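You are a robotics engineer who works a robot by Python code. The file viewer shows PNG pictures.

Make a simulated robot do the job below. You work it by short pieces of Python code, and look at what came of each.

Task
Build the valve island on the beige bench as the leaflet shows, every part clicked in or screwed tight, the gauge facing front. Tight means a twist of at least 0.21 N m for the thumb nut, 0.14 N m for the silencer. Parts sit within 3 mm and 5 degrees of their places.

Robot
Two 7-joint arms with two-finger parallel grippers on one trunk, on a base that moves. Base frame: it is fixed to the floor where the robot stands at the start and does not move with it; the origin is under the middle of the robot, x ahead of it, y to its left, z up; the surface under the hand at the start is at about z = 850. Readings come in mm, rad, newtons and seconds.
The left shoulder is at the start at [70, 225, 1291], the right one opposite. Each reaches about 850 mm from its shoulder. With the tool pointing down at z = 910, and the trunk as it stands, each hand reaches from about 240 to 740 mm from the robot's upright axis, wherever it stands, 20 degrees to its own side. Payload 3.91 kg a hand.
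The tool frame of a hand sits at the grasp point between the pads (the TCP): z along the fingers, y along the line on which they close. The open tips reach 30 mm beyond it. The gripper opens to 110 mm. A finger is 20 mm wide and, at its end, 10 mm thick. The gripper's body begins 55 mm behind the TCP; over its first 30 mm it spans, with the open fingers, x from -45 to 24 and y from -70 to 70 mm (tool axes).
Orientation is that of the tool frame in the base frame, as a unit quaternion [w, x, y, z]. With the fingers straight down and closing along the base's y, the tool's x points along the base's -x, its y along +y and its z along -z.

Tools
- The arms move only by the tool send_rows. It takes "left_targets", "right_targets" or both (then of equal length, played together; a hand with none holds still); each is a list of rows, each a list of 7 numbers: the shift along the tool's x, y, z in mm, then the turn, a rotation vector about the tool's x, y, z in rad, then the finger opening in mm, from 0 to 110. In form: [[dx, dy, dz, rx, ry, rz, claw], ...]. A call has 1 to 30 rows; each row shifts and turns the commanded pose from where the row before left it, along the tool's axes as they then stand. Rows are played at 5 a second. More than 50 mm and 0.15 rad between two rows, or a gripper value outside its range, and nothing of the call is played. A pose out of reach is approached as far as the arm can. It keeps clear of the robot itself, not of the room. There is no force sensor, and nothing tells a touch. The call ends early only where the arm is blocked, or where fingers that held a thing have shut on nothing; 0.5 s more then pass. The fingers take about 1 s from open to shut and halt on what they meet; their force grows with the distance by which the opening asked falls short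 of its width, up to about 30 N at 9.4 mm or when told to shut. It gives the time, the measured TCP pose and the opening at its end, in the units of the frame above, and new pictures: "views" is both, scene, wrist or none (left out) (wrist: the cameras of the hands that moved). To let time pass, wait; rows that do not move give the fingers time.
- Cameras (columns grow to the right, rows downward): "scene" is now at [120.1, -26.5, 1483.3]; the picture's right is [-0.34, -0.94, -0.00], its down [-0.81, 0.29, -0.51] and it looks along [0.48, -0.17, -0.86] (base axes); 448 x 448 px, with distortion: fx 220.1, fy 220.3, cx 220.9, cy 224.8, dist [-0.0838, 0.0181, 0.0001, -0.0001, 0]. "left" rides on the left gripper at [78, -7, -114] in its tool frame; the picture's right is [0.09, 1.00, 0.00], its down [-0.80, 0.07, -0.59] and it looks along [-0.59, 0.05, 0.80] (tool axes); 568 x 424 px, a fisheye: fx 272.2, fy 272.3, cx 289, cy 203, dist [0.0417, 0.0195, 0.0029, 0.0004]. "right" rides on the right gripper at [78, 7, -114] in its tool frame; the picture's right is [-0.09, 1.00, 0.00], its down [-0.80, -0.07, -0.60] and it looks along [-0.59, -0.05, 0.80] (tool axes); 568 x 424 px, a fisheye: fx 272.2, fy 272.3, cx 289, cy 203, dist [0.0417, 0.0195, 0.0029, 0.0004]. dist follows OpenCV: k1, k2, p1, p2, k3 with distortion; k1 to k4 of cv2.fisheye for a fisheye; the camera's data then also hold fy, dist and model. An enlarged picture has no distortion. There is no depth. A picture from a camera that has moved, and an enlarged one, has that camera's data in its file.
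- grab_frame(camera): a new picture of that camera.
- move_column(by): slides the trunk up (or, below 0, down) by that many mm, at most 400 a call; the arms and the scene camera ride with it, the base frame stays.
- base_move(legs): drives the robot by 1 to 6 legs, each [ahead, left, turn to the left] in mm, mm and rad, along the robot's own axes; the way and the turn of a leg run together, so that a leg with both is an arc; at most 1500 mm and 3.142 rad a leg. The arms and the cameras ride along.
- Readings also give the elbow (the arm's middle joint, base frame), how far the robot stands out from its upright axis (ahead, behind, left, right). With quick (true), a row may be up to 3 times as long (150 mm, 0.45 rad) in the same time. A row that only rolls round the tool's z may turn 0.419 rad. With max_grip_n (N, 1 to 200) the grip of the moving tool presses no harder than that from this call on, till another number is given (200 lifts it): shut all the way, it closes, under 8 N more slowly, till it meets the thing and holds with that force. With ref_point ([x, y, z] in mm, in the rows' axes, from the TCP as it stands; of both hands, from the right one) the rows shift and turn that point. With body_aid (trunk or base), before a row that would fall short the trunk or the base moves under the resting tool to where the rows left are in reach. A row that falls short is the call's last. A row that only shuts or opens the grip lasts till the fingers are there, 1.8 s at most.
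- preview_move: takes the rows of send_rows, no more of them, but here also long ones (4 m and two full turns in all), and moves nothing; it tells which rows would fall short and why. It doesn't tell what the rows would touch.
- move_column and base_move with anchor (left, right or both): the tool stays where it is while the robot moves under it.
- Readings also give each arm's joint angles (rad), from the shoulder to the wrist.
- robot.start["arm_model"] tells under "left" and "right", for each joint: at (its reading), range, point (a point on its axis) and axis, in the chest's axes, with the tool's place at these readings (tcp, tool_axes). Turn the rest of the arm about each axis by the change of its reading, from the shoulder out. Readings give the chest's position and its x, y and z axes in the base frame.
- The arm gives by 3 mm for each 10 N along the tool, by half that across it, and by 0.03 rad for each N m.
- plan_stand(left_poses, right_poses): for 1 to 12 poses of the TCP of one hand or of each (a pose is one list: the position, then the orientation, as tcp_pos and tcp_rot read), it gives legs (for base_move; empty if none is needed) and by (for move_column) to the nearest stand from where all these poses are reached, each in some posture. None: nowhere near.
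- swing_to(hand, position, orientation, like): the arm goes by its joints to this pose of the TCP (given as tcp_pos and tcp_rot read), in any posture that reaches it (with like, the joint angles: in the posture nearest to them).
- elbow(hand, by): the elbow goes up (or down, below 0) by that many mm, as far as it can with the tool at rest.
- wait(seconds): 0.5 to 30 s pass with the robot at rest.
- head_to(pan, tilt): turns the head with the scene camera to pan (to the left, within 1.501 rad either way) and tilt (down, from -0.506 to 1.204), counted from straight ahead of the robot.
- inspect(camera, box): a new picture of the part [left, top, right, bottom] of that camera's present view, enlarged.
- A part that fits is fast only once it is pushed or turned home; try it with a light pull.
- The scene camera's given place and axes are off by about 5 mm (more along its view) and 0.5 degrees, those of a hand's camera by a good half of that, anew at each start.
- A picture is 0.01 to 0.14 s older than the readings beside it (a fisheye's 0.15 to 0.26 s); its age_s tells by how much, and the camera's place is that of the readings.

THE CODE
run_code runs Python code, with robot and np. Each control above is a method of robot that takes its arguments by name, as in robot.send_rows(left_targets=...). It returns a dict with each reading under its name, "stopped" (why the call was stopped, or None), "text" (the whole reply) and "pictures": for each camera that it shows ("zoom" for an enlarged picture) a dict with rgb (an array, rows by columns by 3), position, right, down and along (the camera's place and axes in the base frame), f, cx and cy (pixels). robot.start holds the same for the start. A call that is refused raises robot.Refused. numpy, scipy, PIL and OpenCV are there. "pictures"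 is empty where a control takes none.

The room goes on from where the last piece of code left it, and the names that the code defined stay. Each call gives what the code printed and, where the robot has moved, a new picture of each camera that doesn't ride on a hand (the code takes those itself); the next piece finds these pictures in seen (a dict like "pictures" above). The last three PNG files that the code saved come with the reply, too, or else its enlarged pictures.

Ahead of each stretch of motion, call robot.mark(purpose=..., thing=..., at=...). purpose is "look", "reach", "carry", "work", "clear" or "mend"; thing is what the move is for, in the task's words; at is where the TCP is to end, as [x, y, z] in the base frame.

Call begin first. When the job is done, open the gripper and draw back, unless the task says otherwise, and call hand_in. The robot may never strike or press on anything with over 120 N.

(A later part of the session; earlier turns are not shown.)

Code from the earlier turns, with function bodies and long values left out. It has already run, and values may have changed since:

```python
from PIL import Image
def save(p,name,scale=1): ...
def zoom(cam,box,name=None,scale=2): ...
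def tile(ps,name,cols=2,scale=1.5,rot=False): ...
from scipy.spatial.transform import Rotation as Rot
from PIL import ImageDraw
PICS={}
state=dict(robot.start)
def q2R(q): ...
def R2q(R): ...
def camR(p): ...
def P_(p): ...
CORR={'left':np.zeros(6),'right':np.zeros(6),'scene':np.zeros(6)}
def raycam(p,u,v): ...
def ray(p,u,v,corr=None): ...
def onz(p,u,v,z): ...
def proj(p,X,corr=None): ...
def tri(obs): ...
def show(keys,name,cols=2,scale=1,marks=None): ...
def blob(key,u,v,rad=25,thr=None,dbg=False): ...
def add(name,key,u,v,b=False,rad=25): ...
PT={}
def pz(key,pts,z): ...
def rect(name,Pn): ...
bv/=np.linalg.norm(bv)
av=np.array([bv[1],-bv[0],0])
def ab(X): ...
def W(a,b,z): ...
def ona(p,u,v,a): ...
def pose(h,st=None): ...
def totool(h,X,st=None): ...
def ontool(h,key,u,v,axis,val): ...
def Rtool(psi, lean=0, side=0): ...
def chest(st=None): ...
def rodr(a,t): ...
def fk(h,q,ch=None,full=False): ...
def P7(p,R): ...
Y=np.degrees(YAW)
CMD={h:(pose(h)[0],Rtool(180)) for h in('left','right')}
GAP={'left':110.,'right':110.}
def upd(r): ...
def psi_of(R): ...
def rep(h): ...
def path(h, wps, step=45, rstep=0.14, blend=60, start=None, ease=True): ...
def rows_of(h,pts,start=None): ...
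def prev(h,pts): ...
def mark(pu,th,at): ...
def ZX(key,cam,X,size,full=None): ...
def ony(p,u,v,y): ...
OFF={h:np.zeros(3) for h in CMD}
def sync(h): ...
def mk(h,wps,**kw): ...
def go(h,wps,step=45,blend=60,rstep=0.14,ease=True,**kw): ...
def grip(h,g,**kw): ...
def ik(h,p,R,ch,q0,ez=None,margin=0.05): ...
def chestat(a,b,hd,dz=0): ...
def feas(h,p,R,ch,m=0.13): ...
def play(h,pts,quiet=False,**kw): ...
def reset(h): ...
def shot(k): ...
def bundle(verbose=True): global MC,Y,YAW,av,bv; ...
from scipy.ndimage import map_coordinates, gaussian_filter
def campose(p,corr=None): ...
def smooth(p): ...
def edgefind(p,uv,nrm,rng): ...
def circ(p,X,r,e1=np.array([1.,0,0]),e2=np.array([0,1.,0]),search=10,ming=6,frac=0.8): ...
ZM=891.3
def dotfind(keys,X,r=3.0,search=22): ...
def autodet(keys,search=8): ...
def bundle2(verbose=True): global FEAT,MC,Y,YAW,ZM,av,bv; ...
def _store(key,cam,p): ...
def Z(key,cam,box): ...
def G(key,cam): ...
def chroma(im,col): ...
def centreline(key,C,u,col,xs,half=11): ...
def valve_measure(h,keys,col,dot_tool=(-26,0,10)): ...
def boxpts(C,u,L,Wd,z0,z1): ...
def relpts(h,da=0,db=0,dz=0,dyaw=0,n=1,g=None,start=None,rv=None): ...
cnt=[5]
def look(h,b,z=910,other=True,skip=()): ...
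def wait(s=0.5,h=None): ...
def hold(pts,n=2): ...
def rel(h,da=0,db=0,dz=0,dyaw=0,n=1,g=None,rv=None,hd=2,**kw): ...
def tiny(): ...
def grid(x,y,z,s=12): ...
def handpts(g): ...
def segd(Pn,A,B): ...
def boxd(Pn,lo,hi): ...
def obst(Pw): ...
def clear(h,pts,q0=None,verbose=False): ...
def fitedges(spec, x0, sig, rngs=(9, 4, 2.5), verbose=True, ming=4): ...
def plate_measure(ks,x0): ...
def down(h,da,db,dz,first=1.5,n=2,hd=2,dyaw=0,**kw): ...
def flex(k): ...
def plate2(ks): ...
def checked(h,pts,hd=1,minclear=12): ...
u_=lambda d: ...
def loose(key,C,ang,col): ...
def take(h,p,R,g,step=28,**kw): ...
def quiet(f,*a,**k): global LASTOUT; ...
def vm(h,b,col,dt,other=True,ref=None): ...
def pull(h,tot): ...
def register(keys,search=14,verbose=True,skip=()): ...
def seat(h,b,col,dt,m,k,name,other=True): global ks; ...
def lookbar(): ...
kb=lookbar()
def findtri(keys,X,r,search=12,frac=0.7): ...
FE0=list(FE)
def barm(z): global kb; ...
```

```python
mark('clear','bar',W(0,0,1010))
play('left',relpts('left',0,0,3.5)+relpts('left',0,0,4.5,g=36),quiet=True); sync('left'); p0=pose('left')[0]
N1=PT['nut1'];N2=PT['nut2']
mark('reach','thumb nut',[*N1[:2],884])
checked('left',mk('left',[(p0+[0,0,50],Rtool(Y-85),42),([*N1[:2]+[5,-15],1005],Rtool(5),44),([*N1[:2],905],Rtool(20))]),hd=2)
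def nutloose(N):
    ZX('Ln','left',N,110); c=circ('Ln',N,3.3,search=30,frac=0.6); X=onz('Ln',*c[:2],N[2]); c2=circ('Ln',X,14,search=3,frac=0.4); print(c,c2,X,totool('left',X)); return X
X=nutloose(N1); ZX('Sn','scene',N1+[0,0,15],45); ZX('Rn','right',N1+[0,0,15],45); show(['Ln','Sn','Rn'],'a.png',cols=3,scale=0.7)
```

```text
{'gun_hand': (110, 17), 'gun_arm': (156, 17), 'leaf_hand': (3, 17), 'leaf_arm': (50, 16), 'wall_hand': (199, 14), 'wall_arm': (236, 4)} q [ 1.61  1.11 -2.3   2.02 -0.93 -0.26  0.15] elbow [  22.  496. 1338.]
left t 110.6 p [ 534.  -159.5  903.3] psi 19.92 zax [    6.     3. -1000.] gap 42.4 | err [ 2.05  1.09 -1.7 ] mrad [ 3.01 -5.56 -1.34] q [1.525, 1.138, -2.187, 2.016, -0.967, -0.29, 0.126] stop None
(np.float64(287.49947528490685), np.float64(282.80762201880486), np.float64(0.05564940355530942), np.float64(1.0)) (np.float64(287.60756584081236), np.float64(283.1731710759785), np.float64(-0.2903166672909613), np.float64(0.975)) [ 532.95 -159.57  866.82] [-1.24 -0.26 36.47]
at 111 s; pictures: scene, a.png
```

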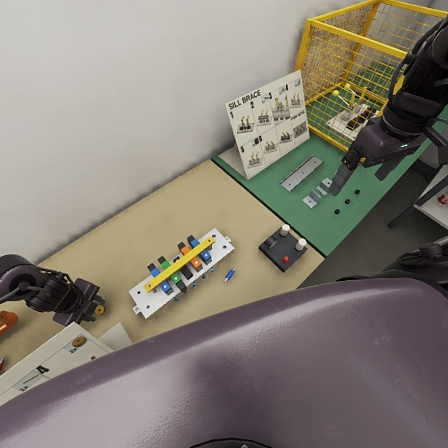

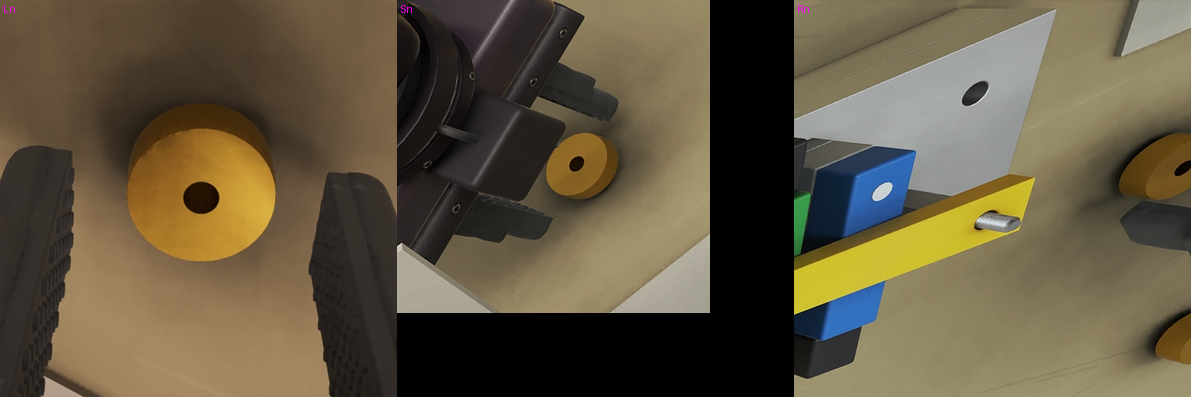

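```python
print(circ('L0nut',N1,14,search=3,frac=.4),circ('L0nut',N2,14,search=3,frac=.4),circ('S3nut',N1,14,search=3,frac=.4))
# nominal camera pose in the tool frame, averaged over many pictures
TC={}
for h in('left','right'):
    L={}
    for k,p in PICS.items():
        if p['cam']==h:
            t,R=pose(h,p['st']); L[p['st']['time_s']]=((np.array(p['position'])-t)@R,R.T@camR(p))
    TC[h]=(np.median([l[0] for l in L.values()],0),Rot.from_matrix([l[1] for l in L.values()]).mean().as_matrix()); print(h,TC[h][0],TC[h][0]+TC[h][1]@CORR[h][:3])
def disc_in_tool(h,key,X,r,search=30):
    # centre of a flat disc of known radius, from one hand picture, in the tool frame
    o,R=campose(key)
    for it in range(3):
        c=circ(key,X,r,search=search if it==0 else 2,frac=0.35); _,d=ray(key,*c[:2]); X=o+d*np.linalg.norm(X-o)*r/(r+c[2])
    v=(X-o)@R; T,Rc=TC[h]; return T+Rc@(CORR[h][:3]+Rot.from_rotvec(CORR[h][3:]).apply(v)),X,c[3]
for r_ in(13.9,14): print(disc_in_tool('left','Ln',X,r_,3))
```

```text
(np.float64(233.31943051327463), np.float64(163.5171888095636), np.float64(-0.331525781536184), np.float64(1.0)) (np.float64(331.61078210234945), np.float64(477.71488731428735), np.float64(-0.3317566419133935), np.float64(1.0)) (np.float64(239.16138435110975), np.float64(330.1245563935193), np.float64(-0.2902692718070356), np.float64(1.0))
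left [  77.46   -7.04 -113.9 ] [  80.18   -7.73 -117.36]
right [  77.89    6.08 -113.97] [  76.45    5.5  -110.24]
(array([-3.13,  0.56, 39.57]), array([ 531.93, -160.08,  864.7 ]), np.float64(0.975))
(array([-3.75,  0.62, 40.73]), array([ 531.37, -160.35,  863.53]), np.float64(0.975))
at 111 s; pictures: none, as the robot has not moved
```

```python
RN=13.69
def toolmove(h,d,n=1,g=None,start=None):
    p,R=start or CMD[h]; return [(p+R@np.array(d,float)*i/n,R,GAP[h] if g is None else g) for i in range(1,n+1)]
t,_,_=disc_in_tool('left','Ln',X,RN,3); print(t)
pts=toolmove('left',[t[0],t[1]-0.4,t[2]-17],2,36); play('left',pts+[(*pts[-1][:2],0)])
assert 25<state['left_finger_gap']<29
p,R=pose('left'); ZX('Ln2','left',p+R@[0,0,17],110); print(disc_in_tool('left','Ln2',p+R@[0,0,17],RN))
mark('carry','thumb nut',W(0,106,992))
OFF['left']=np.array([0,1.5,0.5])
pts=mk('left',[([*N1[:2],1000],Rtool(45)),(W(0,106,1030),Rtool(120)),(W(0,106,997),Rtool(128))])
clear('left',pts);prev('left',pts); show(['Ln2'],'a.png',scale=0.7)
```

```text
[-1.88  0.43 37.22]
left t 111.9 p [ 531.4 -160.1  883.8] psi 19.92 zax [    2.     2. -1000.] gap 26.3 | err [ 1.21  1.16 -0.98] mrad [ 2.32 -1.62 -1.34] q [1.417, 1.117, -2.131, 1.965, -0.932, -0.319, 0.094] stop None
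(array([ 1.06, -0.72, 16.87]), array([ 532.31, -158.49,  866.21]), np.float64(0.8))
{'gun_hand': (104, 1), 'gun_arm': (156, 0), 'leaf_hand': (0, 0), 'leaf_arm': (48, 1), 'wall_hand': (214, 0), 'wall_arm': (235, 0)} q [ 1.51  0.64 -1.82  2.15 -1.35 -0.2   2.71] elbow [  85.  370. 1324.]
every row is in reach
at 112 s; pictures: scene, a.png
```

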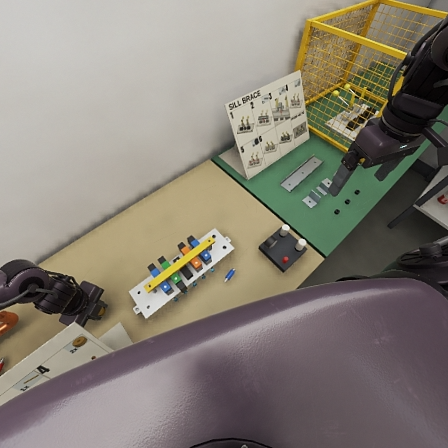

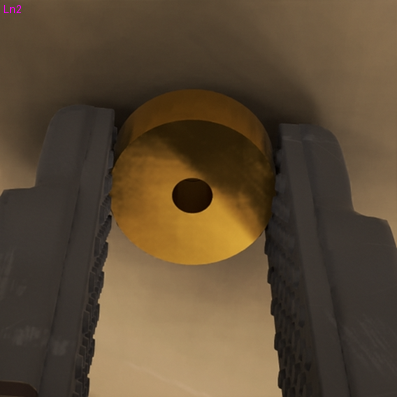

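```python
play('left',hold(pts,3))
def looknut(b,z=975):
    i=cnt[0];cnt[0]+=1
    Z(f'H{i}','left',[170,0,420,250]); Z(f'H{i}w','left',[50,0,300,250]); Z(f'H{i}x','left',[280,0,530,250]); register([f'H{i}',f'H{i}w',f'H{i}x'])
    ZX(f'S{i}','scene',W(0,b,935),72); register(f'S{i}',6); ZX(f'O{i}','right',W(0,b,935),100); register(f'O{i}',8)
    p,R=pose('left'); ZX(f'Hz{i}','left',p+R@[0,0,20],110); ZX(f'Sz{i}','scene',W(0,b,z),36); ZX(f'Oz{i}','right',W(0,b,z-8),45)
    return [f'Hz{i}',f'Sz{i}',f'Oz{i}']
kn=looknut(106); th=np.linspace(0,2*np.pi,12,endpoint=False)
p,R=pose('left'); t,X,fr=disc_in_tool('left',kn[0],p+R@[1,0,17],RN); print(t,ab(X),fr)
show(kn,'a.png',cols=3,scale=0.9,marks=np.r_[[W(0,106,957.3)],X+RN*np.c_[np.cos(th),np.sin(th),0*th]])
```

```text
left t 116.4 p [ 432.5 -304.5  997.2] psi 127.79 zax [    2.     4. -1000.] gap 26.3 | err [-0.41  3.62  0.7 ] mrad [ 3.6  -1.75 -3.62] q [1.642, 0.616, -1.972, 2.178, -1.241, -0.155, 2.737] stop None
reg ['H41', 'H41w', 'H41x'] 9 rms px 0.12 [ 0.51  1.16 -0.17 -1.76  0.37  2.19]
reg ['S41'] 4 rms px 0.09 [-0.08  0.21  0.37  0.2   0.19  1.52]
reg ['O41'] 5 rms px 0.08 [-0.95  0.46  0.22  0.36  0.35  0.57]
[ 1.17 -0.76 16.56] [ -2.66 108.98 981.29] 0.725
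at 116 s; pictures: scene, a.png
```

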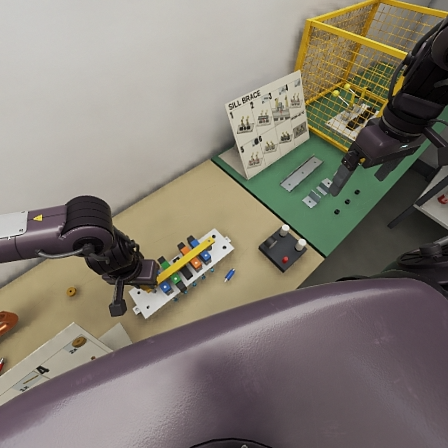

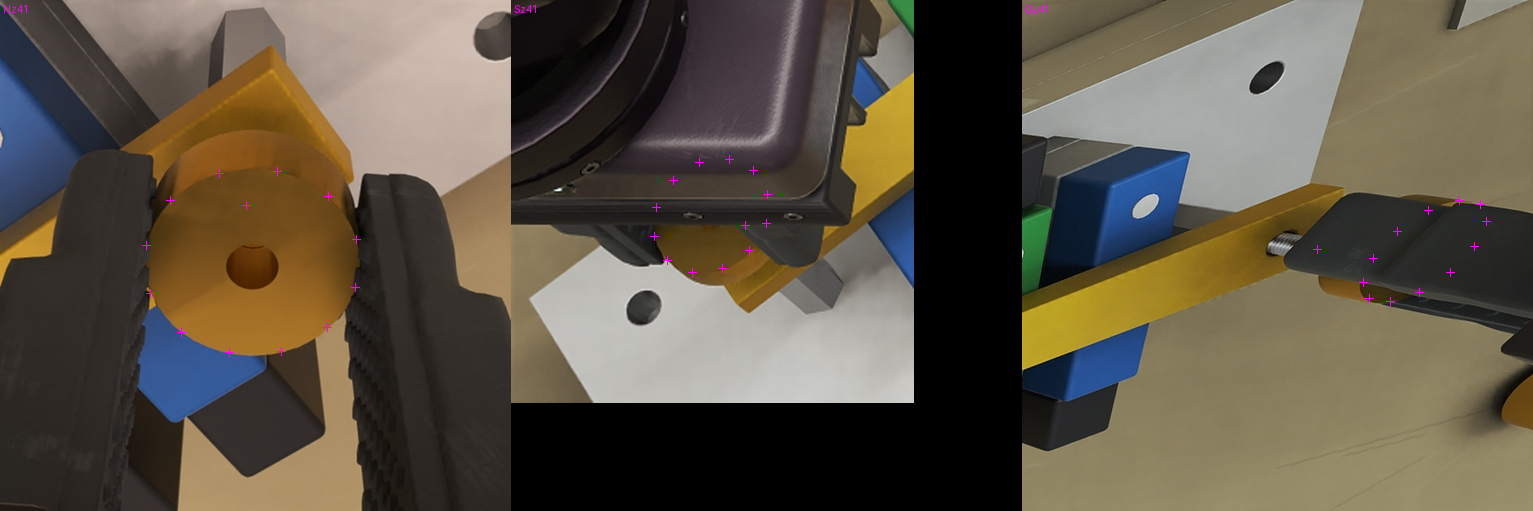

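```python
def ringpts(X,r,n=24):
    th=np.linspace(0,2*np.pi,n,endpoint=False); return X+r*np.c_[np.cos(th),np.sin(th),0*th]
def crop(keys,X,half,name,marks,scale=3):
    ims=[]
    for k in keys:
        u,v=proj(k,X); x0,y0=int(u-half),int(v-half)
        im=Image.fromarray((255*(PICS[k]['rgb']/255.)**0.7).astype(np.uint8)).crop((x0,y0,x0+2*half,y0+2*half)).resize((2*half*scale,)*2,Image.LANCZOS); d=ImageDraw.Draw(im)
        if marks is not None:
            for uv in np.atleast_2d(proj(k,marks)):
                x,y=(uv-[x0,y0]+.5)*scale-.5; d.ellipse([x-1,y-1,x+1,y+1],fill=(255,0,255))
        ims.append(im)
    o=Image.new('RGB',(sum(i.width for i in ims),ims[0].height))
    for j,i in enumerate(ims): o.paste(i,(j*i.width,0))
    o.save(name)
crop(kn[1:],X-[0,0,8],90,'a.png',np.r_[ringpts(X,RN),ringpts(X-[0,0,16],RN),ringpts(X,3.3,8)])
```

```text
at 116 s; pictures: a.png
```

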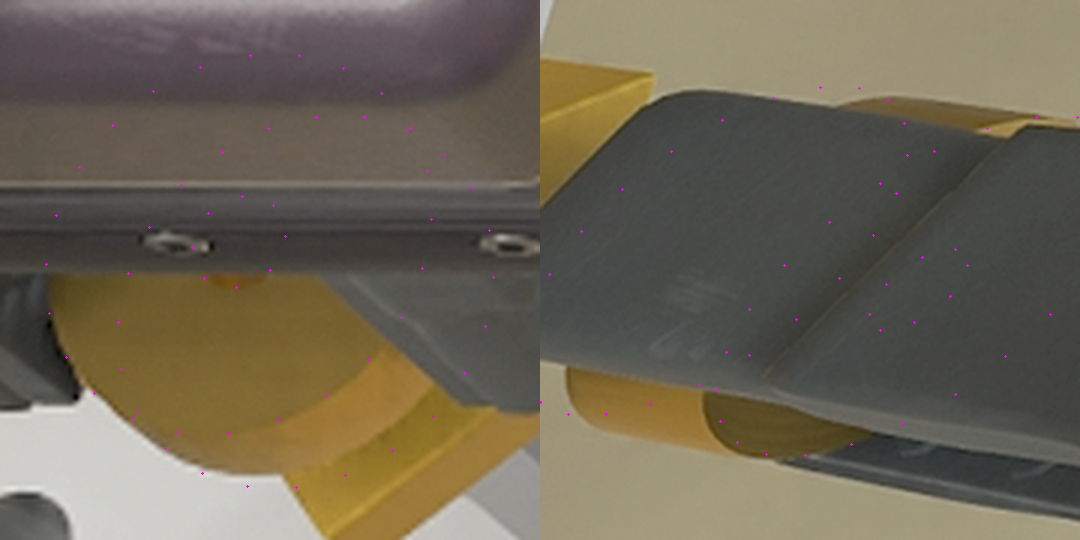

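```python
def held(key,X): o,R=campose(key); return (X-o)@R
def where(key,v): o,R=campose(key); return o+R@v
NV=held(kn[0],X)
def nm(b,ref=0):
    global kn
    kn=quiet(looknut,b); m=ab(where(kn[0],NV))-[0,b,ZM+16]; print('nut bottom',m,'flex',flex(kn[1])-ref); return m
rel('left',2.7,-3.0,-6,n=1); m=nm(106); f0=flex(kn[1])
if np.hypot(m[0],m[1])<1.8:
    down('left',-m[0],-m[1],63.5-m[2],first=0.3,n=1); m=nm(106,f0)
show(kn,'a.png',cols=3,scale=0.6)
```

```text
left t 117.1 p [ 433.6 -308.7  992. ] psi 127.79 zax [    2.     4. -1000.] gap 26.3 | err [-1.38  2.9   1.5 ] mrad [ 3.6  -1.75 -3.62] q [1.627, 0.604, -1.976, 2.154, -1.232, -0.164, 2.726] stop None
nut bottom [-0.81 -0.02 67.9 ] flex [-171.8   203.68]
left t 118.1 p [ 434.5 -308.4  983.6] psi 127.79 zax [   -2.     5. -1000.] gap 26.3 | err [-1.27  3.33 -2.5 ] mrad [ 5.35  1.84 -3.62] q [1.614, 0.597, -1.984, 2.138, -1.223, -0.173, 2.716] stop None
nut bottom [-0.18 -0.16 62.47] flex [ 0.4  -0.52]
at 118 s; pictures: scene, a.png
```

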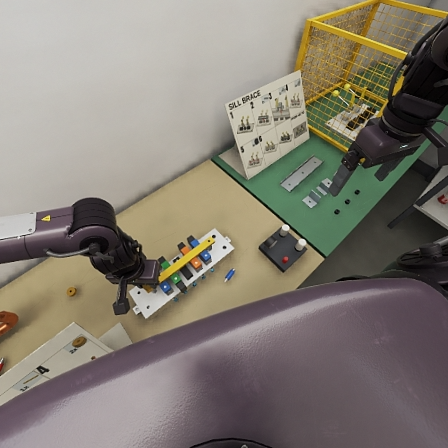

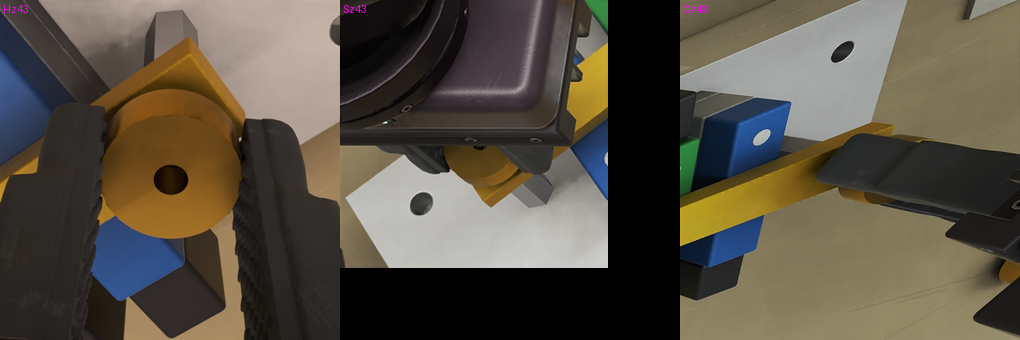

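```python
mark('work','thumb nut',W(0,106,981))
print(robot.preview_move(left_targets=[[0,0,0,0,0,0.4,0]]*3,ref_point=[1.0,0,0])['text'])
rel('left',0,0,-2,n=1,max_grip_n=20); m=nm(106,f0)
def turn(h,ang,ref=None,g=None,hd=2,rate=0.41,quiet=False,**kw):
    # pure roll about the tool's z (positive: clockwise from above)
    n=int(np.ceil(abs(ang)/rate)); g=GAP[h] if g is None else g
    rows=[[0,0,0,0,0,ang/n,g]]*n+[[0,0,0,0,0,0,g]]*hd
    if ref is not None: kw['ref_point']=[float(x) for x in ref]
    r=robot.send_rows(**{h+'_targets':rows},**kw); upd(r)
    p,R=CMD[h]; R2=R@Rot.from_rotvec([0,0,ang]).as_matrix(); e=np.zeros(3) if ref is None else np.array(ref,float)
    CMD[h]=(p+R@e-R2@e,R2); GAP[h]=g
    extra=[l for l in r['text'].split('\n') if not l.startswith(('time_s','left_','right_','trunk travel','robot x','stands out','chest ','head pan','left joints allow','right joints allow'))]
    if r['stopped'] or extra: print('NOTE',r['stopped'],extra); rep(h); raise RuntimeError('turn ended with a note')
    if not quiet: rep(h)
try:
    turn('left',2.8,ref=[1.0,0,0]); m=nm(106,f0)
except robot.Refused as e: print('refused',e)
show(kn,'a.png',cols=3,scale=0.6)
```

```text
every row is in reach
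left t 118.8 p [ 434.5 -308.4  983.6] psi 128.05 zax [   -0.     4. -1000.] gap 26.5 | err [-1.27  3.33 -0.5 ] mrad [4.47 0.04 0.85] q [1.613, 0.599, -1.983, 2.136, -1.223, -0.176, 2.721] stop None
nut bottom [-0.29 -0.08 62.07] flex [ 0.49 -1.14]
left t 120.7 p [ 432.5 -305.6  983.9] psi -32.52 zax [    1.     2. -1000.] gap 26.5 | err [-1.81  4.81 -0.2 ] mrad [ 1.92 -0.56 -1.61] q [1.813, 0.496, -2.213, 2.166, -1.019, -0.103, -0.012] stop None
nut bottom [ 0.39 -0.3  61.7 ] flex [ 0.98 -0.45]
at 121 s; pictures: scene, a.png
```

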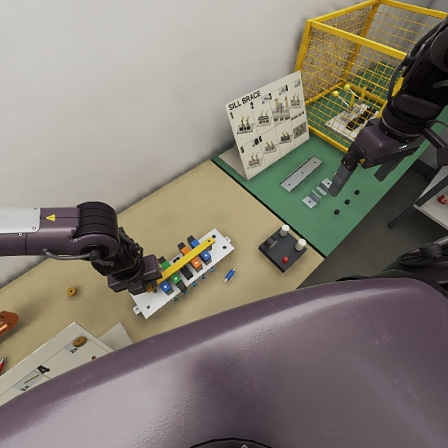

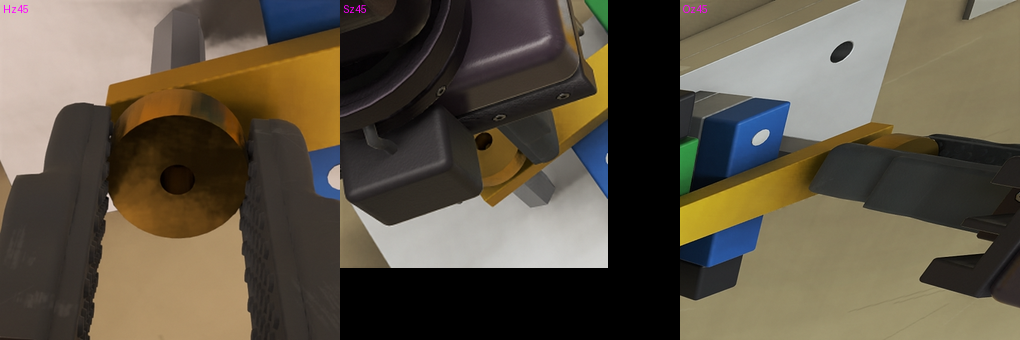

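```python
print(findtri([kn[0],kn[1]],W(0,106,ZM+77.7),3.3,10,0.5))
turn('left',2.8,ref=[1.0,0,0]); m=nm(106,f0); show(kn,'a.png',cols=3,scale=0.6)
```

```text
(array([  0.13, 105.8 ,  76.83]), [0.0, 0.0])
left t 122.6 p [ 435.4 -308.5  984.7] psi 166.90 zax [    0.     4. -1000.] gap 26.5 | err [-0.73  2.67  0.6 ] mrad [ 3.98 -0.45 -4.22] q [1.873, 0.454, -2.278, 2.164, -0.953, -0.07, -2.796] stop None
nut bottom [-0.32 -0.21 61.15] flex [ 0.7  -1.04]
at 123 s; pictures: scene, a.png
```

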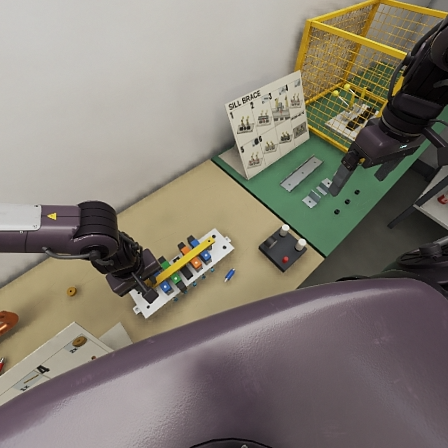

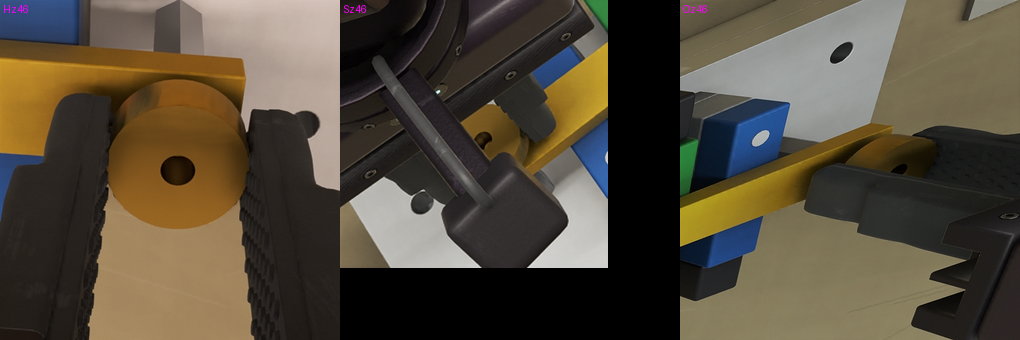

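```python
def send(h,rows,**kw):
    assert len(rows)<=30
    r=robot.send_rows(**{h+'_targets':[[float(x) for x in row] for row in rows]},**kw); upd(r)
    p,R=CMD[h]; e=np.array(kw.get('ref_point',[0,0,0]),float)
    for row in rows:
        R2=R@Rot.from_rotvec(row[3:6]).as_matrix(); p=p+R@(np.array(row[:3],float)+e)-R2@e; R=R2
    CMD[h]=(p,R); GAP[h]=rows[-1][6]
    extra=[l for l in r['text'].split('\n') if not l.startswith(('time_s','left_','right_','trunk travel','robot x','stands out','chest ','head pan','left joints allow','right joints allow'))]
    if r['stopped'] or extra: print('NOTE',r['stopped'],extra); rep(h); raise RuntimeError('ended with a note')
def rolls(ang,g,hd=0,rate=0.41):
    n=int(np.ceil(abs(ang)/rate)); return [[0,0,0,0,0,ang/n,g]]*n+[[0,0,0,0,0,0,g]]*hd
def nutnow(b,tz=17):
    global kn
    kn=quiet(looknut,b); p,R=pose('left'); t,X,fr=disc_in_tool('left',kn[0],p+R@[0,0,tz],RN)
    tr=findtri(kn,X,3.3,8,0.55)
    Rc=campose(kn[0])[1]@(TC['left'][1]@Rot.from_rotvec(CORR['left'][3:]).as_matrix()).T
    print('   in tool',t,'top',ab(X)-[0,b,ZM],fr,'tri',tr[0],'flex',flex(kn[1])-f0,'rot err mrad',Rot.from_matrix(Rc@CMD['left'][1].T).as_rotvec()*1000); return t,X
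def unwind(h,ang,shift=(0,0,0),g=36):
    send(h,[[0,0,0,0,0,0,g],[*shift,0,0,-0.14,g]]+rolls(-ang+0.14,g,2)); rep(h)
def stroke(h,ang,shift=(0,0,0),**kw):
    send(h,[[*shift,0,0,0,0],[0,0,0,0,0,0,0],[0,0,0,0,0,0,0],[0,0,0.6,0,0,0,0]]+rolls(ang,0,2),**kw); rep(h)
t,X=nutnow(106)
unwind('left',5.6,(1.0,0,-1.0)); t,X=nutnow(106)
stroke('left',5.6,(t[0],t[1]+0.6,t[2]-17)); t,X=nutnow(106)
show(kn,'a.png',cols=3,scale=0.6)
```

```text
in tool [ 0.85 -0.68 17.4 ] top [ 0.01 -0.13 76.32] 0.7 tri [  0.1  105.79  76.3 ] flex [ 0.7  -1.04] rot err mrad [ 3.4  -3.49 16.  ]
left t 126.8 p [ 433.2 -310.5  985.8] psi 128.05 zax [    4.     5. -1000.] gap 35.6 | err [-1.95  0.45  0.7 ] mrad [ 4.52 -4.43  0.85] q [1.581, 0.609, -1.943, 2.135, -1.257, -0.188, 2.716] stop None
   in tool [ 2.33 -0.58 18.67] top [-0.18 -0.17 76.59] 0.7 tri [ -0.1  105.81  76.59] flex [-0.13 -0.43] rot err mrad [ 6.82 -4.8  -1.69]
left t 130.9 p [ 433.1 -306.8  983.1] psi 166.91 zax [    4.    -0. -1000.] gap 27.0 | err [-0.63  2.3   0.26] mrad [-0.45 -3.97 -3.99] q [1.866, 0.457, -2.278, 2.173, -0.949, -0.087, -2.796] stop None
   in tool [-0.68 -0.75 16.53] top [-0.14 -0.15 75.63] 0.7 tri [  0.89 105.95  73.94] flex [ 0.59 -0.21] rot err mrad [-1.27 -5.39 18.01]
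at 131 s; pictures: scene, a.png
```

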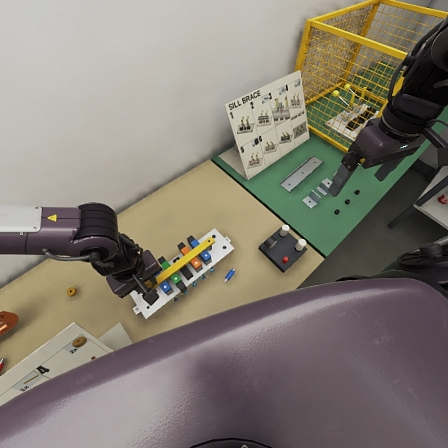

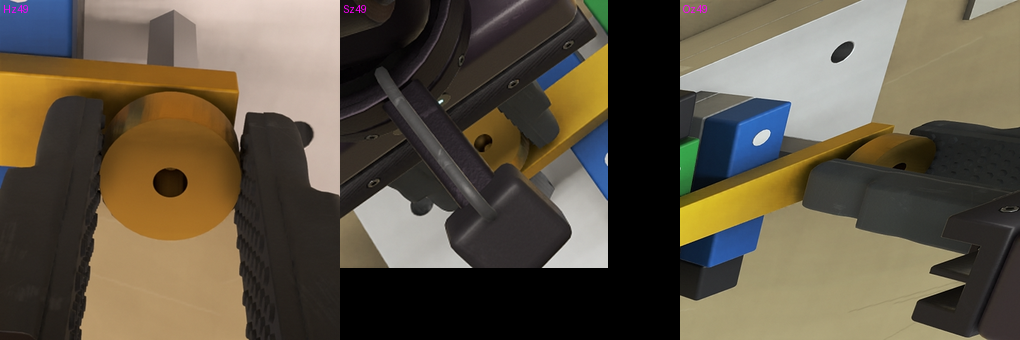

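```python
for j in range(2):
    unwind('left',5.6); t,X=nutnow(106)
    stroke('left',5.6,(0.7*t[0],0.7*(t[1]+0.65),t[2]-17.3)); t,X=nutnow(106)
show(kn,'a.png',cols=3,scale=0.6)
```

```text
left t 134.9 p [ 432.4 -307.1  982.9] psi 128.05 zax [    3.     5. -1000.] gap 36.1 | err [-1.33  2.    0.06] mrad [ 5.39 -2.63  0.85] q [1.573, 0.611, -1.944, 2.143, -1.258, -0.199, 2.721] stop None
   in tool [-0.55 -0.15 17.05] top [-0.18 -0.19 75.68] 0.725 tri None flex [-0.1  -0.72] rot err mrad [ 5.76 -5.47 -0.48]
left t 139.7 p [ 432.4 -306.5  980.8] psi 167.26 zax [    1.    -8. -1000.] gap 27.3 | err [-1.84  2.69 -1.69] mrad [-8.17 -1.09  1.97] q [1.873, 0.457, -2.29, 2.173, -0.935, -0.086, -2.791] stop None
   in tool [-0.42 -0.75 16.95] top [-0.2  -0.13 74.86] 0.675 tri [  0.59 105.94  73.6 ] flex [ 0.58 -0.14] rot err mrad [-5.16 -2.37  4.25]
left t 144.1 p [ 433.1 -307.9  981.4] psi 128.20 zax [    1.    -7. -1000.] gap 35.7 | err [-1.14  1.29 -1.09] mrad [-7.14 -0.96  3.52] q [1.571, 0.616, -1.95, 2.142, -1.244, -0.208, 2.712] stop None
   in tool [ 0.7   0.69 18.25] top [-0.2  -0.03 74.85] 0.675 tri None flex [ 0.13 -0.14] rot err mrad [-4.33 -4.83 -0.75]
left t 148.2 p [ 434.  -307.1  981. ] psi 167.03 zax [   -0.    -2. -1000.] gap 26.5 | err [-0.68  1.12  0.07] mrad [-1.99  0.22 -2.01] q [1.862, 0.469, -2.278, 2.169, -0.949, -0.086, -2.803] stop None
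   in tool [-0.8  -0.76 17.1 ] top [-0.09 -0.12 73.8 ] 0.625 tri [  0.31 105.9   73.08] flex [-0.52 -0.68] rot err mrad [-3.15 -0.2  21.8 ]
at 148 s; pictures: scene, a.png
```

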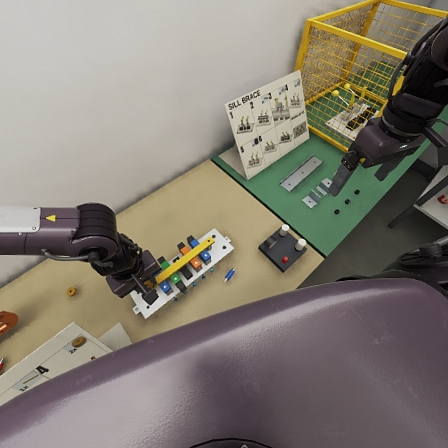

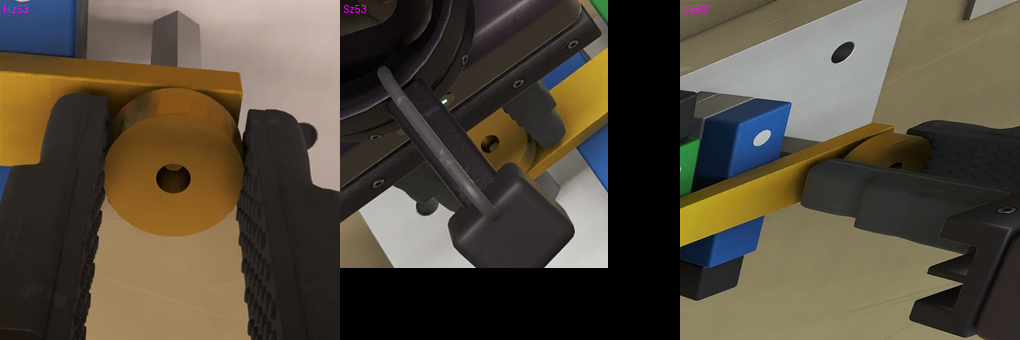

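```python
def nutnow(b,tz=17):
    global kn,YE
    kn=quiet(looknut,b); p,R=pose('left'); t,X,fr=disc_in_tool('left',kn[0],p+R@[0,0,tz],RN)
    Rc=campose(kn[0])[1]@(TC['left'][1]@Rot.from_rotvec(CORR['left'][3:]).as_matrix()).T; e=Rot.from_matrix(Rc@CMD['left'][1].T).as_rotvec()*1000; YE=e[2]
    print('   in tool',t,'top',ab(X)-[0,b,ZM],fr,'flex',flex(kn[1])-f0,'rot err mrad',e); return t,X
def stroke(h,ang,shift=(0,0,0),hd=3,**kw):
    send(h,[[*shift,0,0,0,0],[0,0,0,0,0,0,0],[0,0,0,0,0,0,0],[0,0,0.6,0,0,0,0]]+rolls(ang,0,hd),**kw); rep(h)
unwind('left',5.6); t,X=nutnow(106)
stroke('left',3.2,(0.7*t[0],0.7*(t[1]+0.65),t[2]-17.5),hd=4); t,X=nutnow(106)
if YE<6:
    send('left',rolls(2.4,0,4,0.3)); rep('left'); t,X=nutnow(106)
show(kn,'a.png',cols=3,scale=0.6)
```

```text
left t 152.4 p [ 434.4 -307.3  980.7] psi 128.05 zax [    1.     2. -1000.] gap 35.7 | err [-0.28  0.92 -0.23] mrad [ 1.8  -0.88  0.85] q [1.552, 0.623, -1.927, 2.135, -1.264, -0.211, 2.702] stop None
   in tool [ 0.22 -1.12 17.24] top [-0.13 -0.23 73.75] 0.775 flex [-0.09 -0.55] rot err mrad [ 2.2  -5.02 -3.62]
left t 156.4 p [ 433.8 -306.7  980.8] psi -55.03 zax [    3.    -6. -1000.] gap 27.2 | err [-0.53  1.6   0.21] mrad [-6.33 -3.46  5.59] q [1.792, 0.517, -2.204, 2.164, -1.023, -0.122, -0.422] stop None
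   in tool [-0.37 -0.7  17.14] top [ 0.03 -0.1  73.17] 0.825 flex [-0.29  0.41] rot err mrad [-5.03 -2.2   6.24]
at 156 s; pictures: scene, a.png
```

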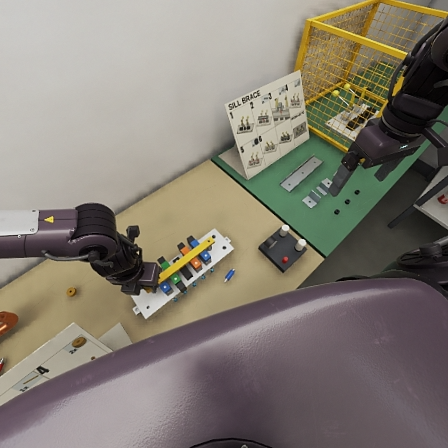

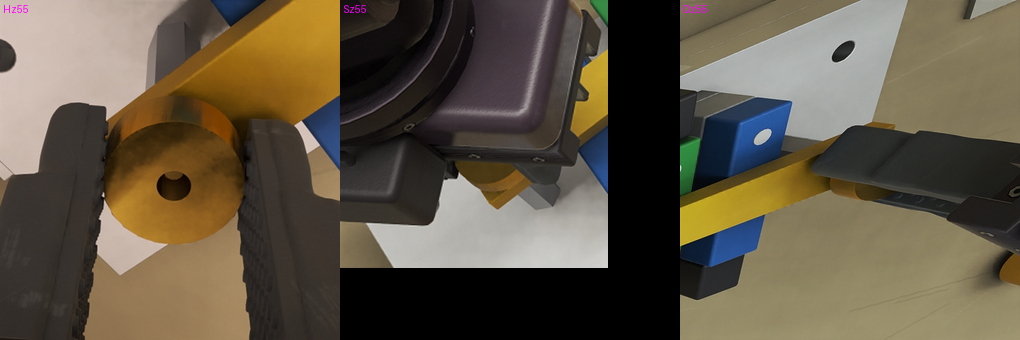

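```python
def polar(key,X,r0=5,r1=12.5):
    th=np.radians(np.arange(0,360,1.)); rs=np.linspace(r0,r1,30); Pn=(X+np.stack([np.outer(rs,np.cos(th)),np.outer(rs,np.sin(th)),np.zeros((30,360))],-1)).reshape(-1,3)
    uv=proj(key,Pn); g=np.log(smooth(key).sum(2)+10); I=map_coordinates(g,[uv[:,1],uv[:,0]],order=1).reshape(30,360)
    I=gaussian_filter(I,(1,1.5),mode=('nearest','wrap'))-gaussian_filter(I,(3.5,6),mode=('nearest','wrap')); return I/(np.sqrt(gaussian_filter(I*I,(8,15),mode=('nearest','wrap')))+0.002)
def turned(A,B):
    c=np.real(np.fft.ifft(np.fft.fft(B,axis=1)*np.conj(np.fft.fft(A,axis=1)),axis=1)).sum(0)/np.sqrt((A*A).sum()*(B*B).sum())
    pk=[i for i in np.argsort(-c) if c[i]>=c[i-1] and c[i]>=c[(i+1)%360]][:3]; return [((int(i)+180)%360-180,round(float(c[i]),2)) for i in pk]
A=polar(kn[0],X); print('check on earlier stroke part',turned(polar('Hz54',W(-0.13,105.77,ZM+73.75)),A))
send('left',rolls(0.8,0,4,0.27)); rep('left'); t,X=nutnow(106); B_=polar(kn[0],X); print(turned(A,B_)); show(['Hz55',kn[0]],'a.png',scale=0.8)
```

```text
check on earlier stroke part [(175, 0.21), (140, 0.11), (-135, 0.1)]
left t 157.9 p [ 434.  -306.4  980. ] psi 259.13 zax [    1.     6. -1000.] gap 26.7 | err [-0.33  1.9  -0.59] mrad [ 5.63 -0.55  5.41] q [1.808, 0.494, -2.224, 2.159, -1.011, -0.108, -1.211] stop None
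   in tool [ 0.86 -0.75 16.49] top [ 0.04 -0.19 72.84] 0.825 flex [ 0.63 -0.02] rot err mrad [ 4.79 -1.15  5.5 ]
[(-53, 0.14), (-23, 0.14), (-83, 0.13)]
at 158 s; pictures: scene, a.png
```

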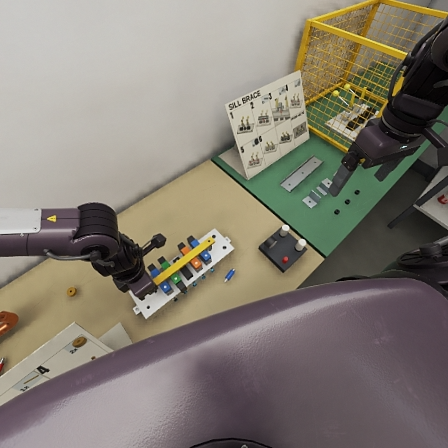

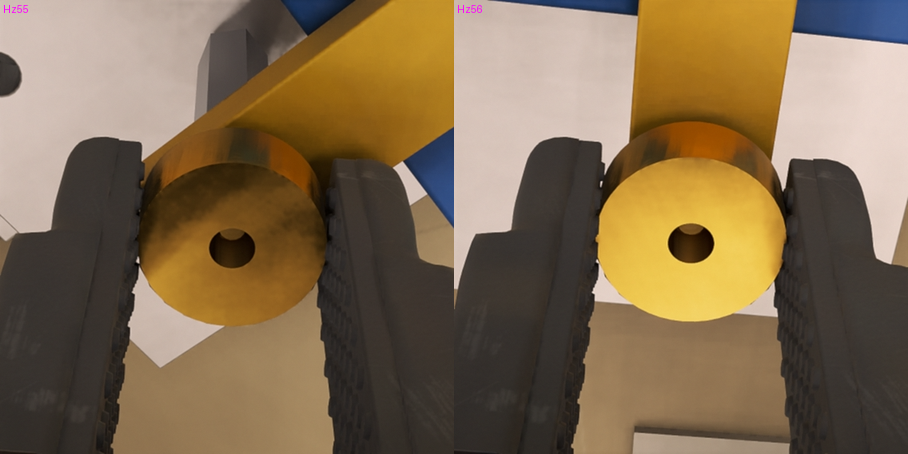

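```python
send('left',rolls(0.8,0,4,0.2)); rep('left'); t,X=nutnow(106); C_=polar(kn[0],X); print(turned(A,C_),turned(B_,C_)); show([kn[0],kn[2]],'a.png',scale=0.8)
```

```text
left t 159.6 p [ 431.9 -306.7  980.8] psi 212.99 zax [    7.    -4. -1000.] gap 27.1 | err [-2.43  1.6   0.21] mrad [-4.05 -7.46  0.21] q [1.794, 0.51, -2.203, 2.168, -1.026, -0.126, -2.018] stop None
   in tool [-0.35 -0.81 17.13] top [-0.46 -0.42 73.86] 0.875 flex [0.1  0.71] rot err mrad [  1.29 -12.38   5.37]
[(-61, 0.14), (-81, 0.11), (-125, 0.11)] [(-81, 0.22), (-128, 0.18), (-48, 0.18)]
at 160 s; pictures: scene, a.png
```

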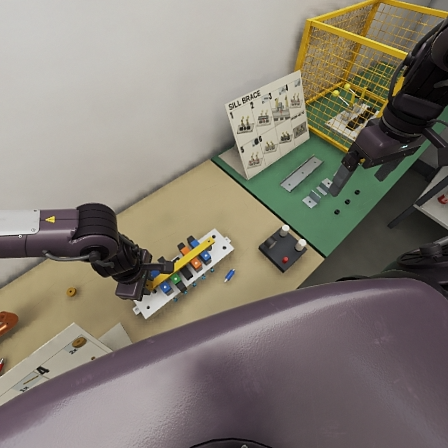

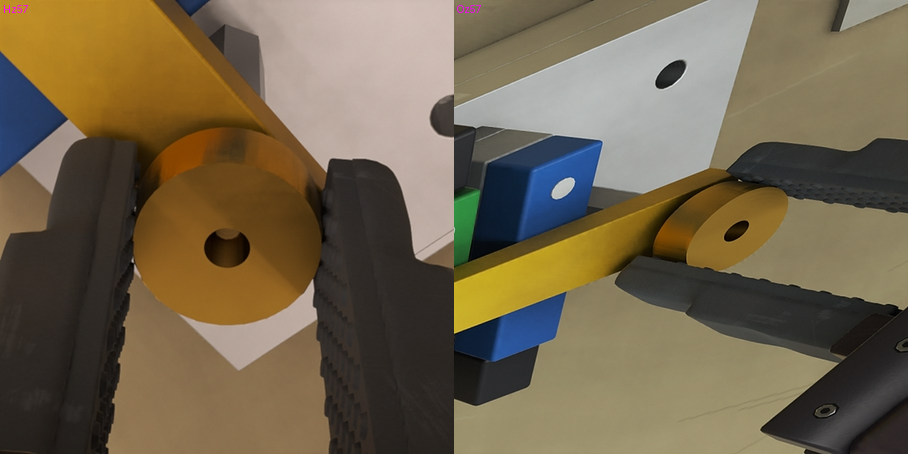

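```python
def face(b):
    i=cnt[0];cnt[0]+=1; p,R=pose('left'); acc=[]
    for j in range(3): ZX(f'F{i}','left',p+R@[0,0,19],72); acc.append(PICS[f'F{i}']['rgb'].astype(float))
    PICS[f'F{i}']['rgb']=np.mean(acc,0).round().astype(np.uint8)
    t,X,fr=disc_in_tool('left',f'F{i}',p+R@[0,0,17],RN); return f'F{i}',polar(f'F{i}',X)
def oheight(b):
    k=kn[2]; c=circ(k,W(0,b,ZM+73.2),3.3,search=8,frac=0.6)
    if c is None: return None
    o,d=ray(k,*c[:2]); S=W(-0.1,b-0.15,0); s=((S-o)[:2]@d[:2])/(d[:2]@d[:2]); return round(float((o+s*d)[2]-ZM),2)
k1,A=face(106); print(oheight(106))
send('left',rolls(0.22,0,3,0.12)); rep('left'); t,X=nutnow(106); k2,B_=face(106); print(turned(A,B_),oheight(106)); show([k1,k2],'a.png',scale=0.9)
```

```text
73.16
left t 160.9 p [ 431.9 -306.8  980.7] psi 200.39 zax [    2.     0. -1000.] gap 26.6 | err [-2.43  1.5   0.11] mrad [ 0.35 -1.97  0.34] q [1.812, 0.497, -2.222, 2.166, -1.009, -0.113, -2.234] stop None
   in tool [-0.61 -0.75 17.43] top [-0.07 -0.23 73.36] 0.8 flex [-0.17  0.53] rot err mrad [ 0.81 -4.67 -0.95]
[(-44, 0.2), (-20, 0.17), (30, 0.16)] 73.09
at 161 s; pictures: scene, a.png
```

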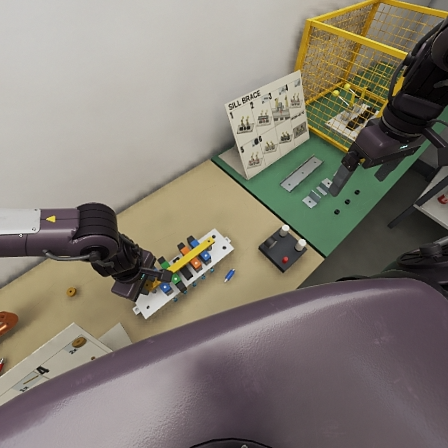

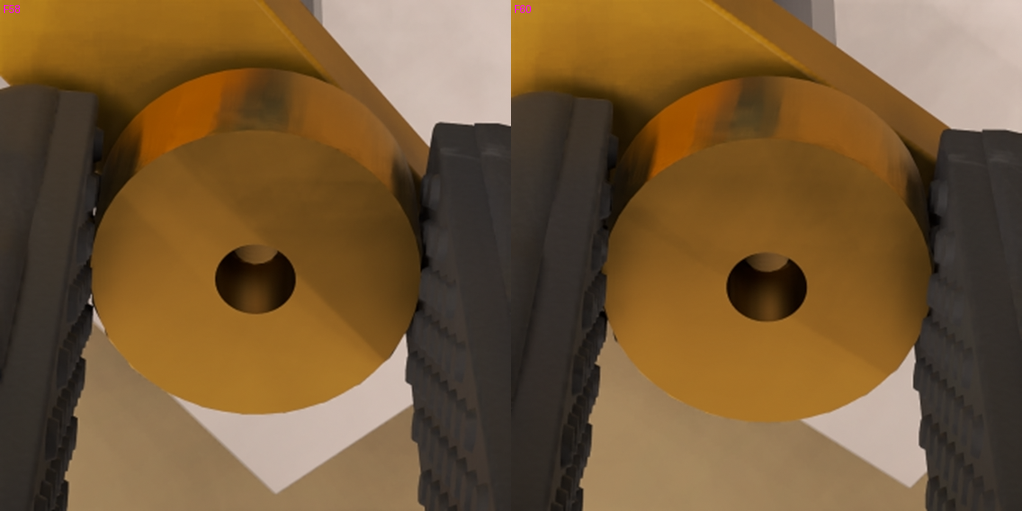

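```python
def ortho(key,X,half=15,n=360):
    g=np.linspace(-half,half,n); Pn=(X+g[None,:,None]*(-bv)+g[:,None,None]*(-av)).reshape(-1,3); uv=proj(key,Pn)
    I=map_coordinates(np.log(smooth(key).sum(2)+10),[uv[:,1],uv[:,0]],order=1).reshape(n,n); rr=np.hypot(*np.meshgrid(g,g)); M=((rr>4)&(rr<half-2.1)).astype(float)
    hp=(gaussian_filter(I*M,2.5)/(gaussian_filter(M,2.5)+1e-6)-gaussian_filter(I*M,14)/(gaussian_filter(M,14)+1e-6))*M; return hp
from scipy.ndimage import rotate as ndrot
def facepic(k,r=RN,tz=17,half=15):
    p,R=pose('left',PICS[k]['st']); t,X,fr=disc_in_tool('left',k,p+R@[0,0,tz],r); return ortho(k,X,half)
def cmp(A,B,angs):
    A=np.clip(A,-.012,.012);B=np.clip(B,-.012,.012); c=[(ndrot(A,a,reshape=False,order=1)*B).sum()/np.sqrt((A*A).sum()*(B*B).sum()) for a in angs]; return {float(a):round(float(x),2) for a,x in zip(angs,c)}
A=facepic(k1);B_=facepic(k2); print(cmp(A,B_,np.arange(-16,6,2)))
Image.fromarray(np.clip(128+np.hstack([facepic('Hz55'),facepic('Hz56'),A,B_])*4000,0,255).astype(np.uint8)).save('a.png')
```

```text
{-16.0: 0.27, -14.0: 0.23, -12.0: 0.2, -10.0: 0.19, -8.0: 0.19, -6.0: 0.19, -4.0: 0.21, -2.0: 0.22, 0.0: 0.24, 2.0: 0.24, 4.0: 0.25}
at 161 s; pictures: a.png
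```

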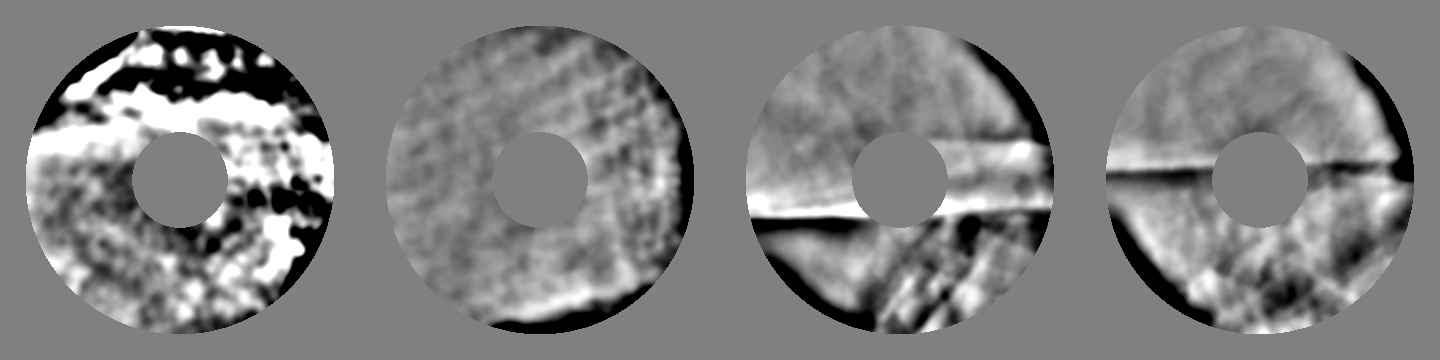

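```python
send('left',[[0,0,0,0,0,0,0]]*2+rolls(0.6,0,3,0.15),max_grip_n=200); rep('left'); t,X=nutnow(106); y1=YE; print(oheight(106))
send('left',[[0,0,0,0,0,0,36]]*2); rep('left'); t,X=nutnow(106); print('spring-back mrad',y1-YE,'=> Nm',(y1-YE)/30,oheight(106)); show(kn,'a.png',cols=3,scale=0.6)
```

```text
left t 162.8 p [ 431.9 -306.6  980.6] psi 166.11 zax [    4.    -0. -1000.] gap 26.3 | err [-2.43  1.7   0.01] mrad [-0.49 -3.97  1.88] q [1.859, 0.463, -2.278, 2.169, -0.951, -0.093, -2.813] stop None
   in tool [-0.67 -0.75 17.3 ] top [-0.12 -0.12 73.41] 0.7 flex [-0.06  0.16] rot err mrad [-1.9  -4.92  2.69]
None
left t 164.0 p [ 431.9 -306.4  980.8] psi 166.11 zax [    2.    -0. -1000.] gap 36.4 | err [-2.43  1.9   0.21] mrad [-0.24 -1.98  1.88] q [1.859, 0.463, -2.276, 2.169, -0.953, -0.091, -2.813] stop None
   in tool [-0.17 -0.88 17.78] top [-0.16 -0.12 73.46] 0.775 flex [0.03 0.02] rot err mrad [-0.13 -4.59  1.23]
spring-back mrad 1.4641310865995318 => Nm 0.048804369553317725 73.03
at 164 s; pictures: scene, a.png
```

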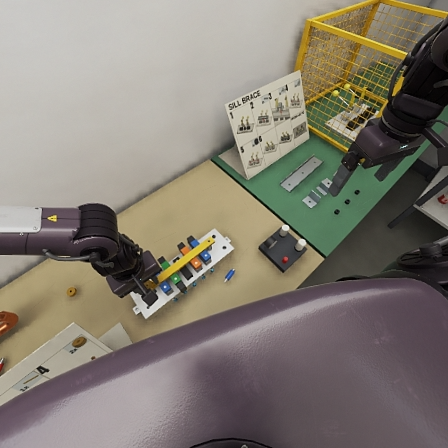

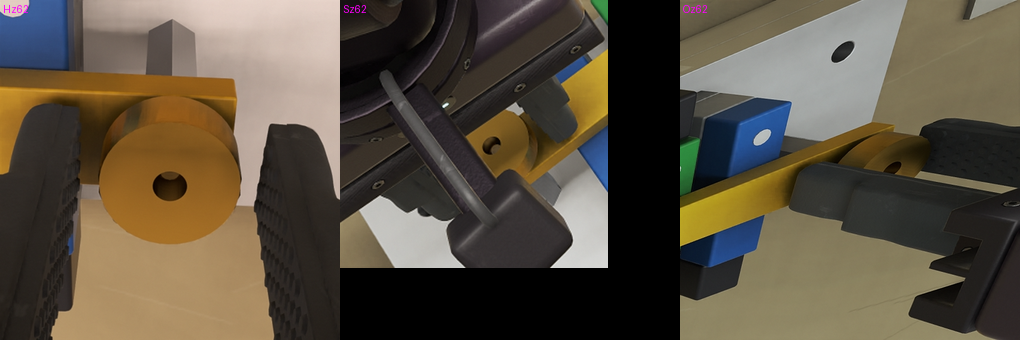

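```python
mark('clear','thumb nut',W(0,106,1020)); sync('left'); p0=pose('left')[0]; OFF['left']=np.array([0.5,1,0])
mark('reach','thumb nut',[*N2[:2],884])
c0=CMD['left'][0]+OFF['left']
checked('left',mk('left',[(c0+[0,0,45],Rtool(-182),38),([*N2[:2]-[10,20],1000],Rtool(-50),44),([*N2[:2],903],Rtool(-35))]),hd=3)
ZX('Ln','left',N2,110); t,X,fr=disc_in_tool('left','Ln',N2,RN); print(t,X,fr); show(['Ln'],'a.png',scale=0.6,marks=ringpts(X,RN,8))
```

```text
{'gun_hand': (53, 21), 'gun_arm': (81, 21), 'leaf_hand': (52, 6), 'leaf_arm': (93, 6), 'wall_hand': (94, 21), 'wall_arm': (142, 21)} q [ 1.66  1.05 -2.32  1.64 -0.9   0.   -1.05] elbow [  31.  484. 1346.]
left t 169.7 p [ 650.8 -132.8  905.4] psi -34.80 zax [    3.     1. -1000.] gap 42.4 | err [-0.7   2.28  2.4 ] mrad [ 1.31 -2.51  3.42] q [1.524, 1.11, -2.114, 1.641, -0.984, -0.063, -1.107] stop None
[ 3.08  0.42 38.66] [ 653.57 -135.91  865.75] 0.95
at 170 s; pictures: scene, a.png
```

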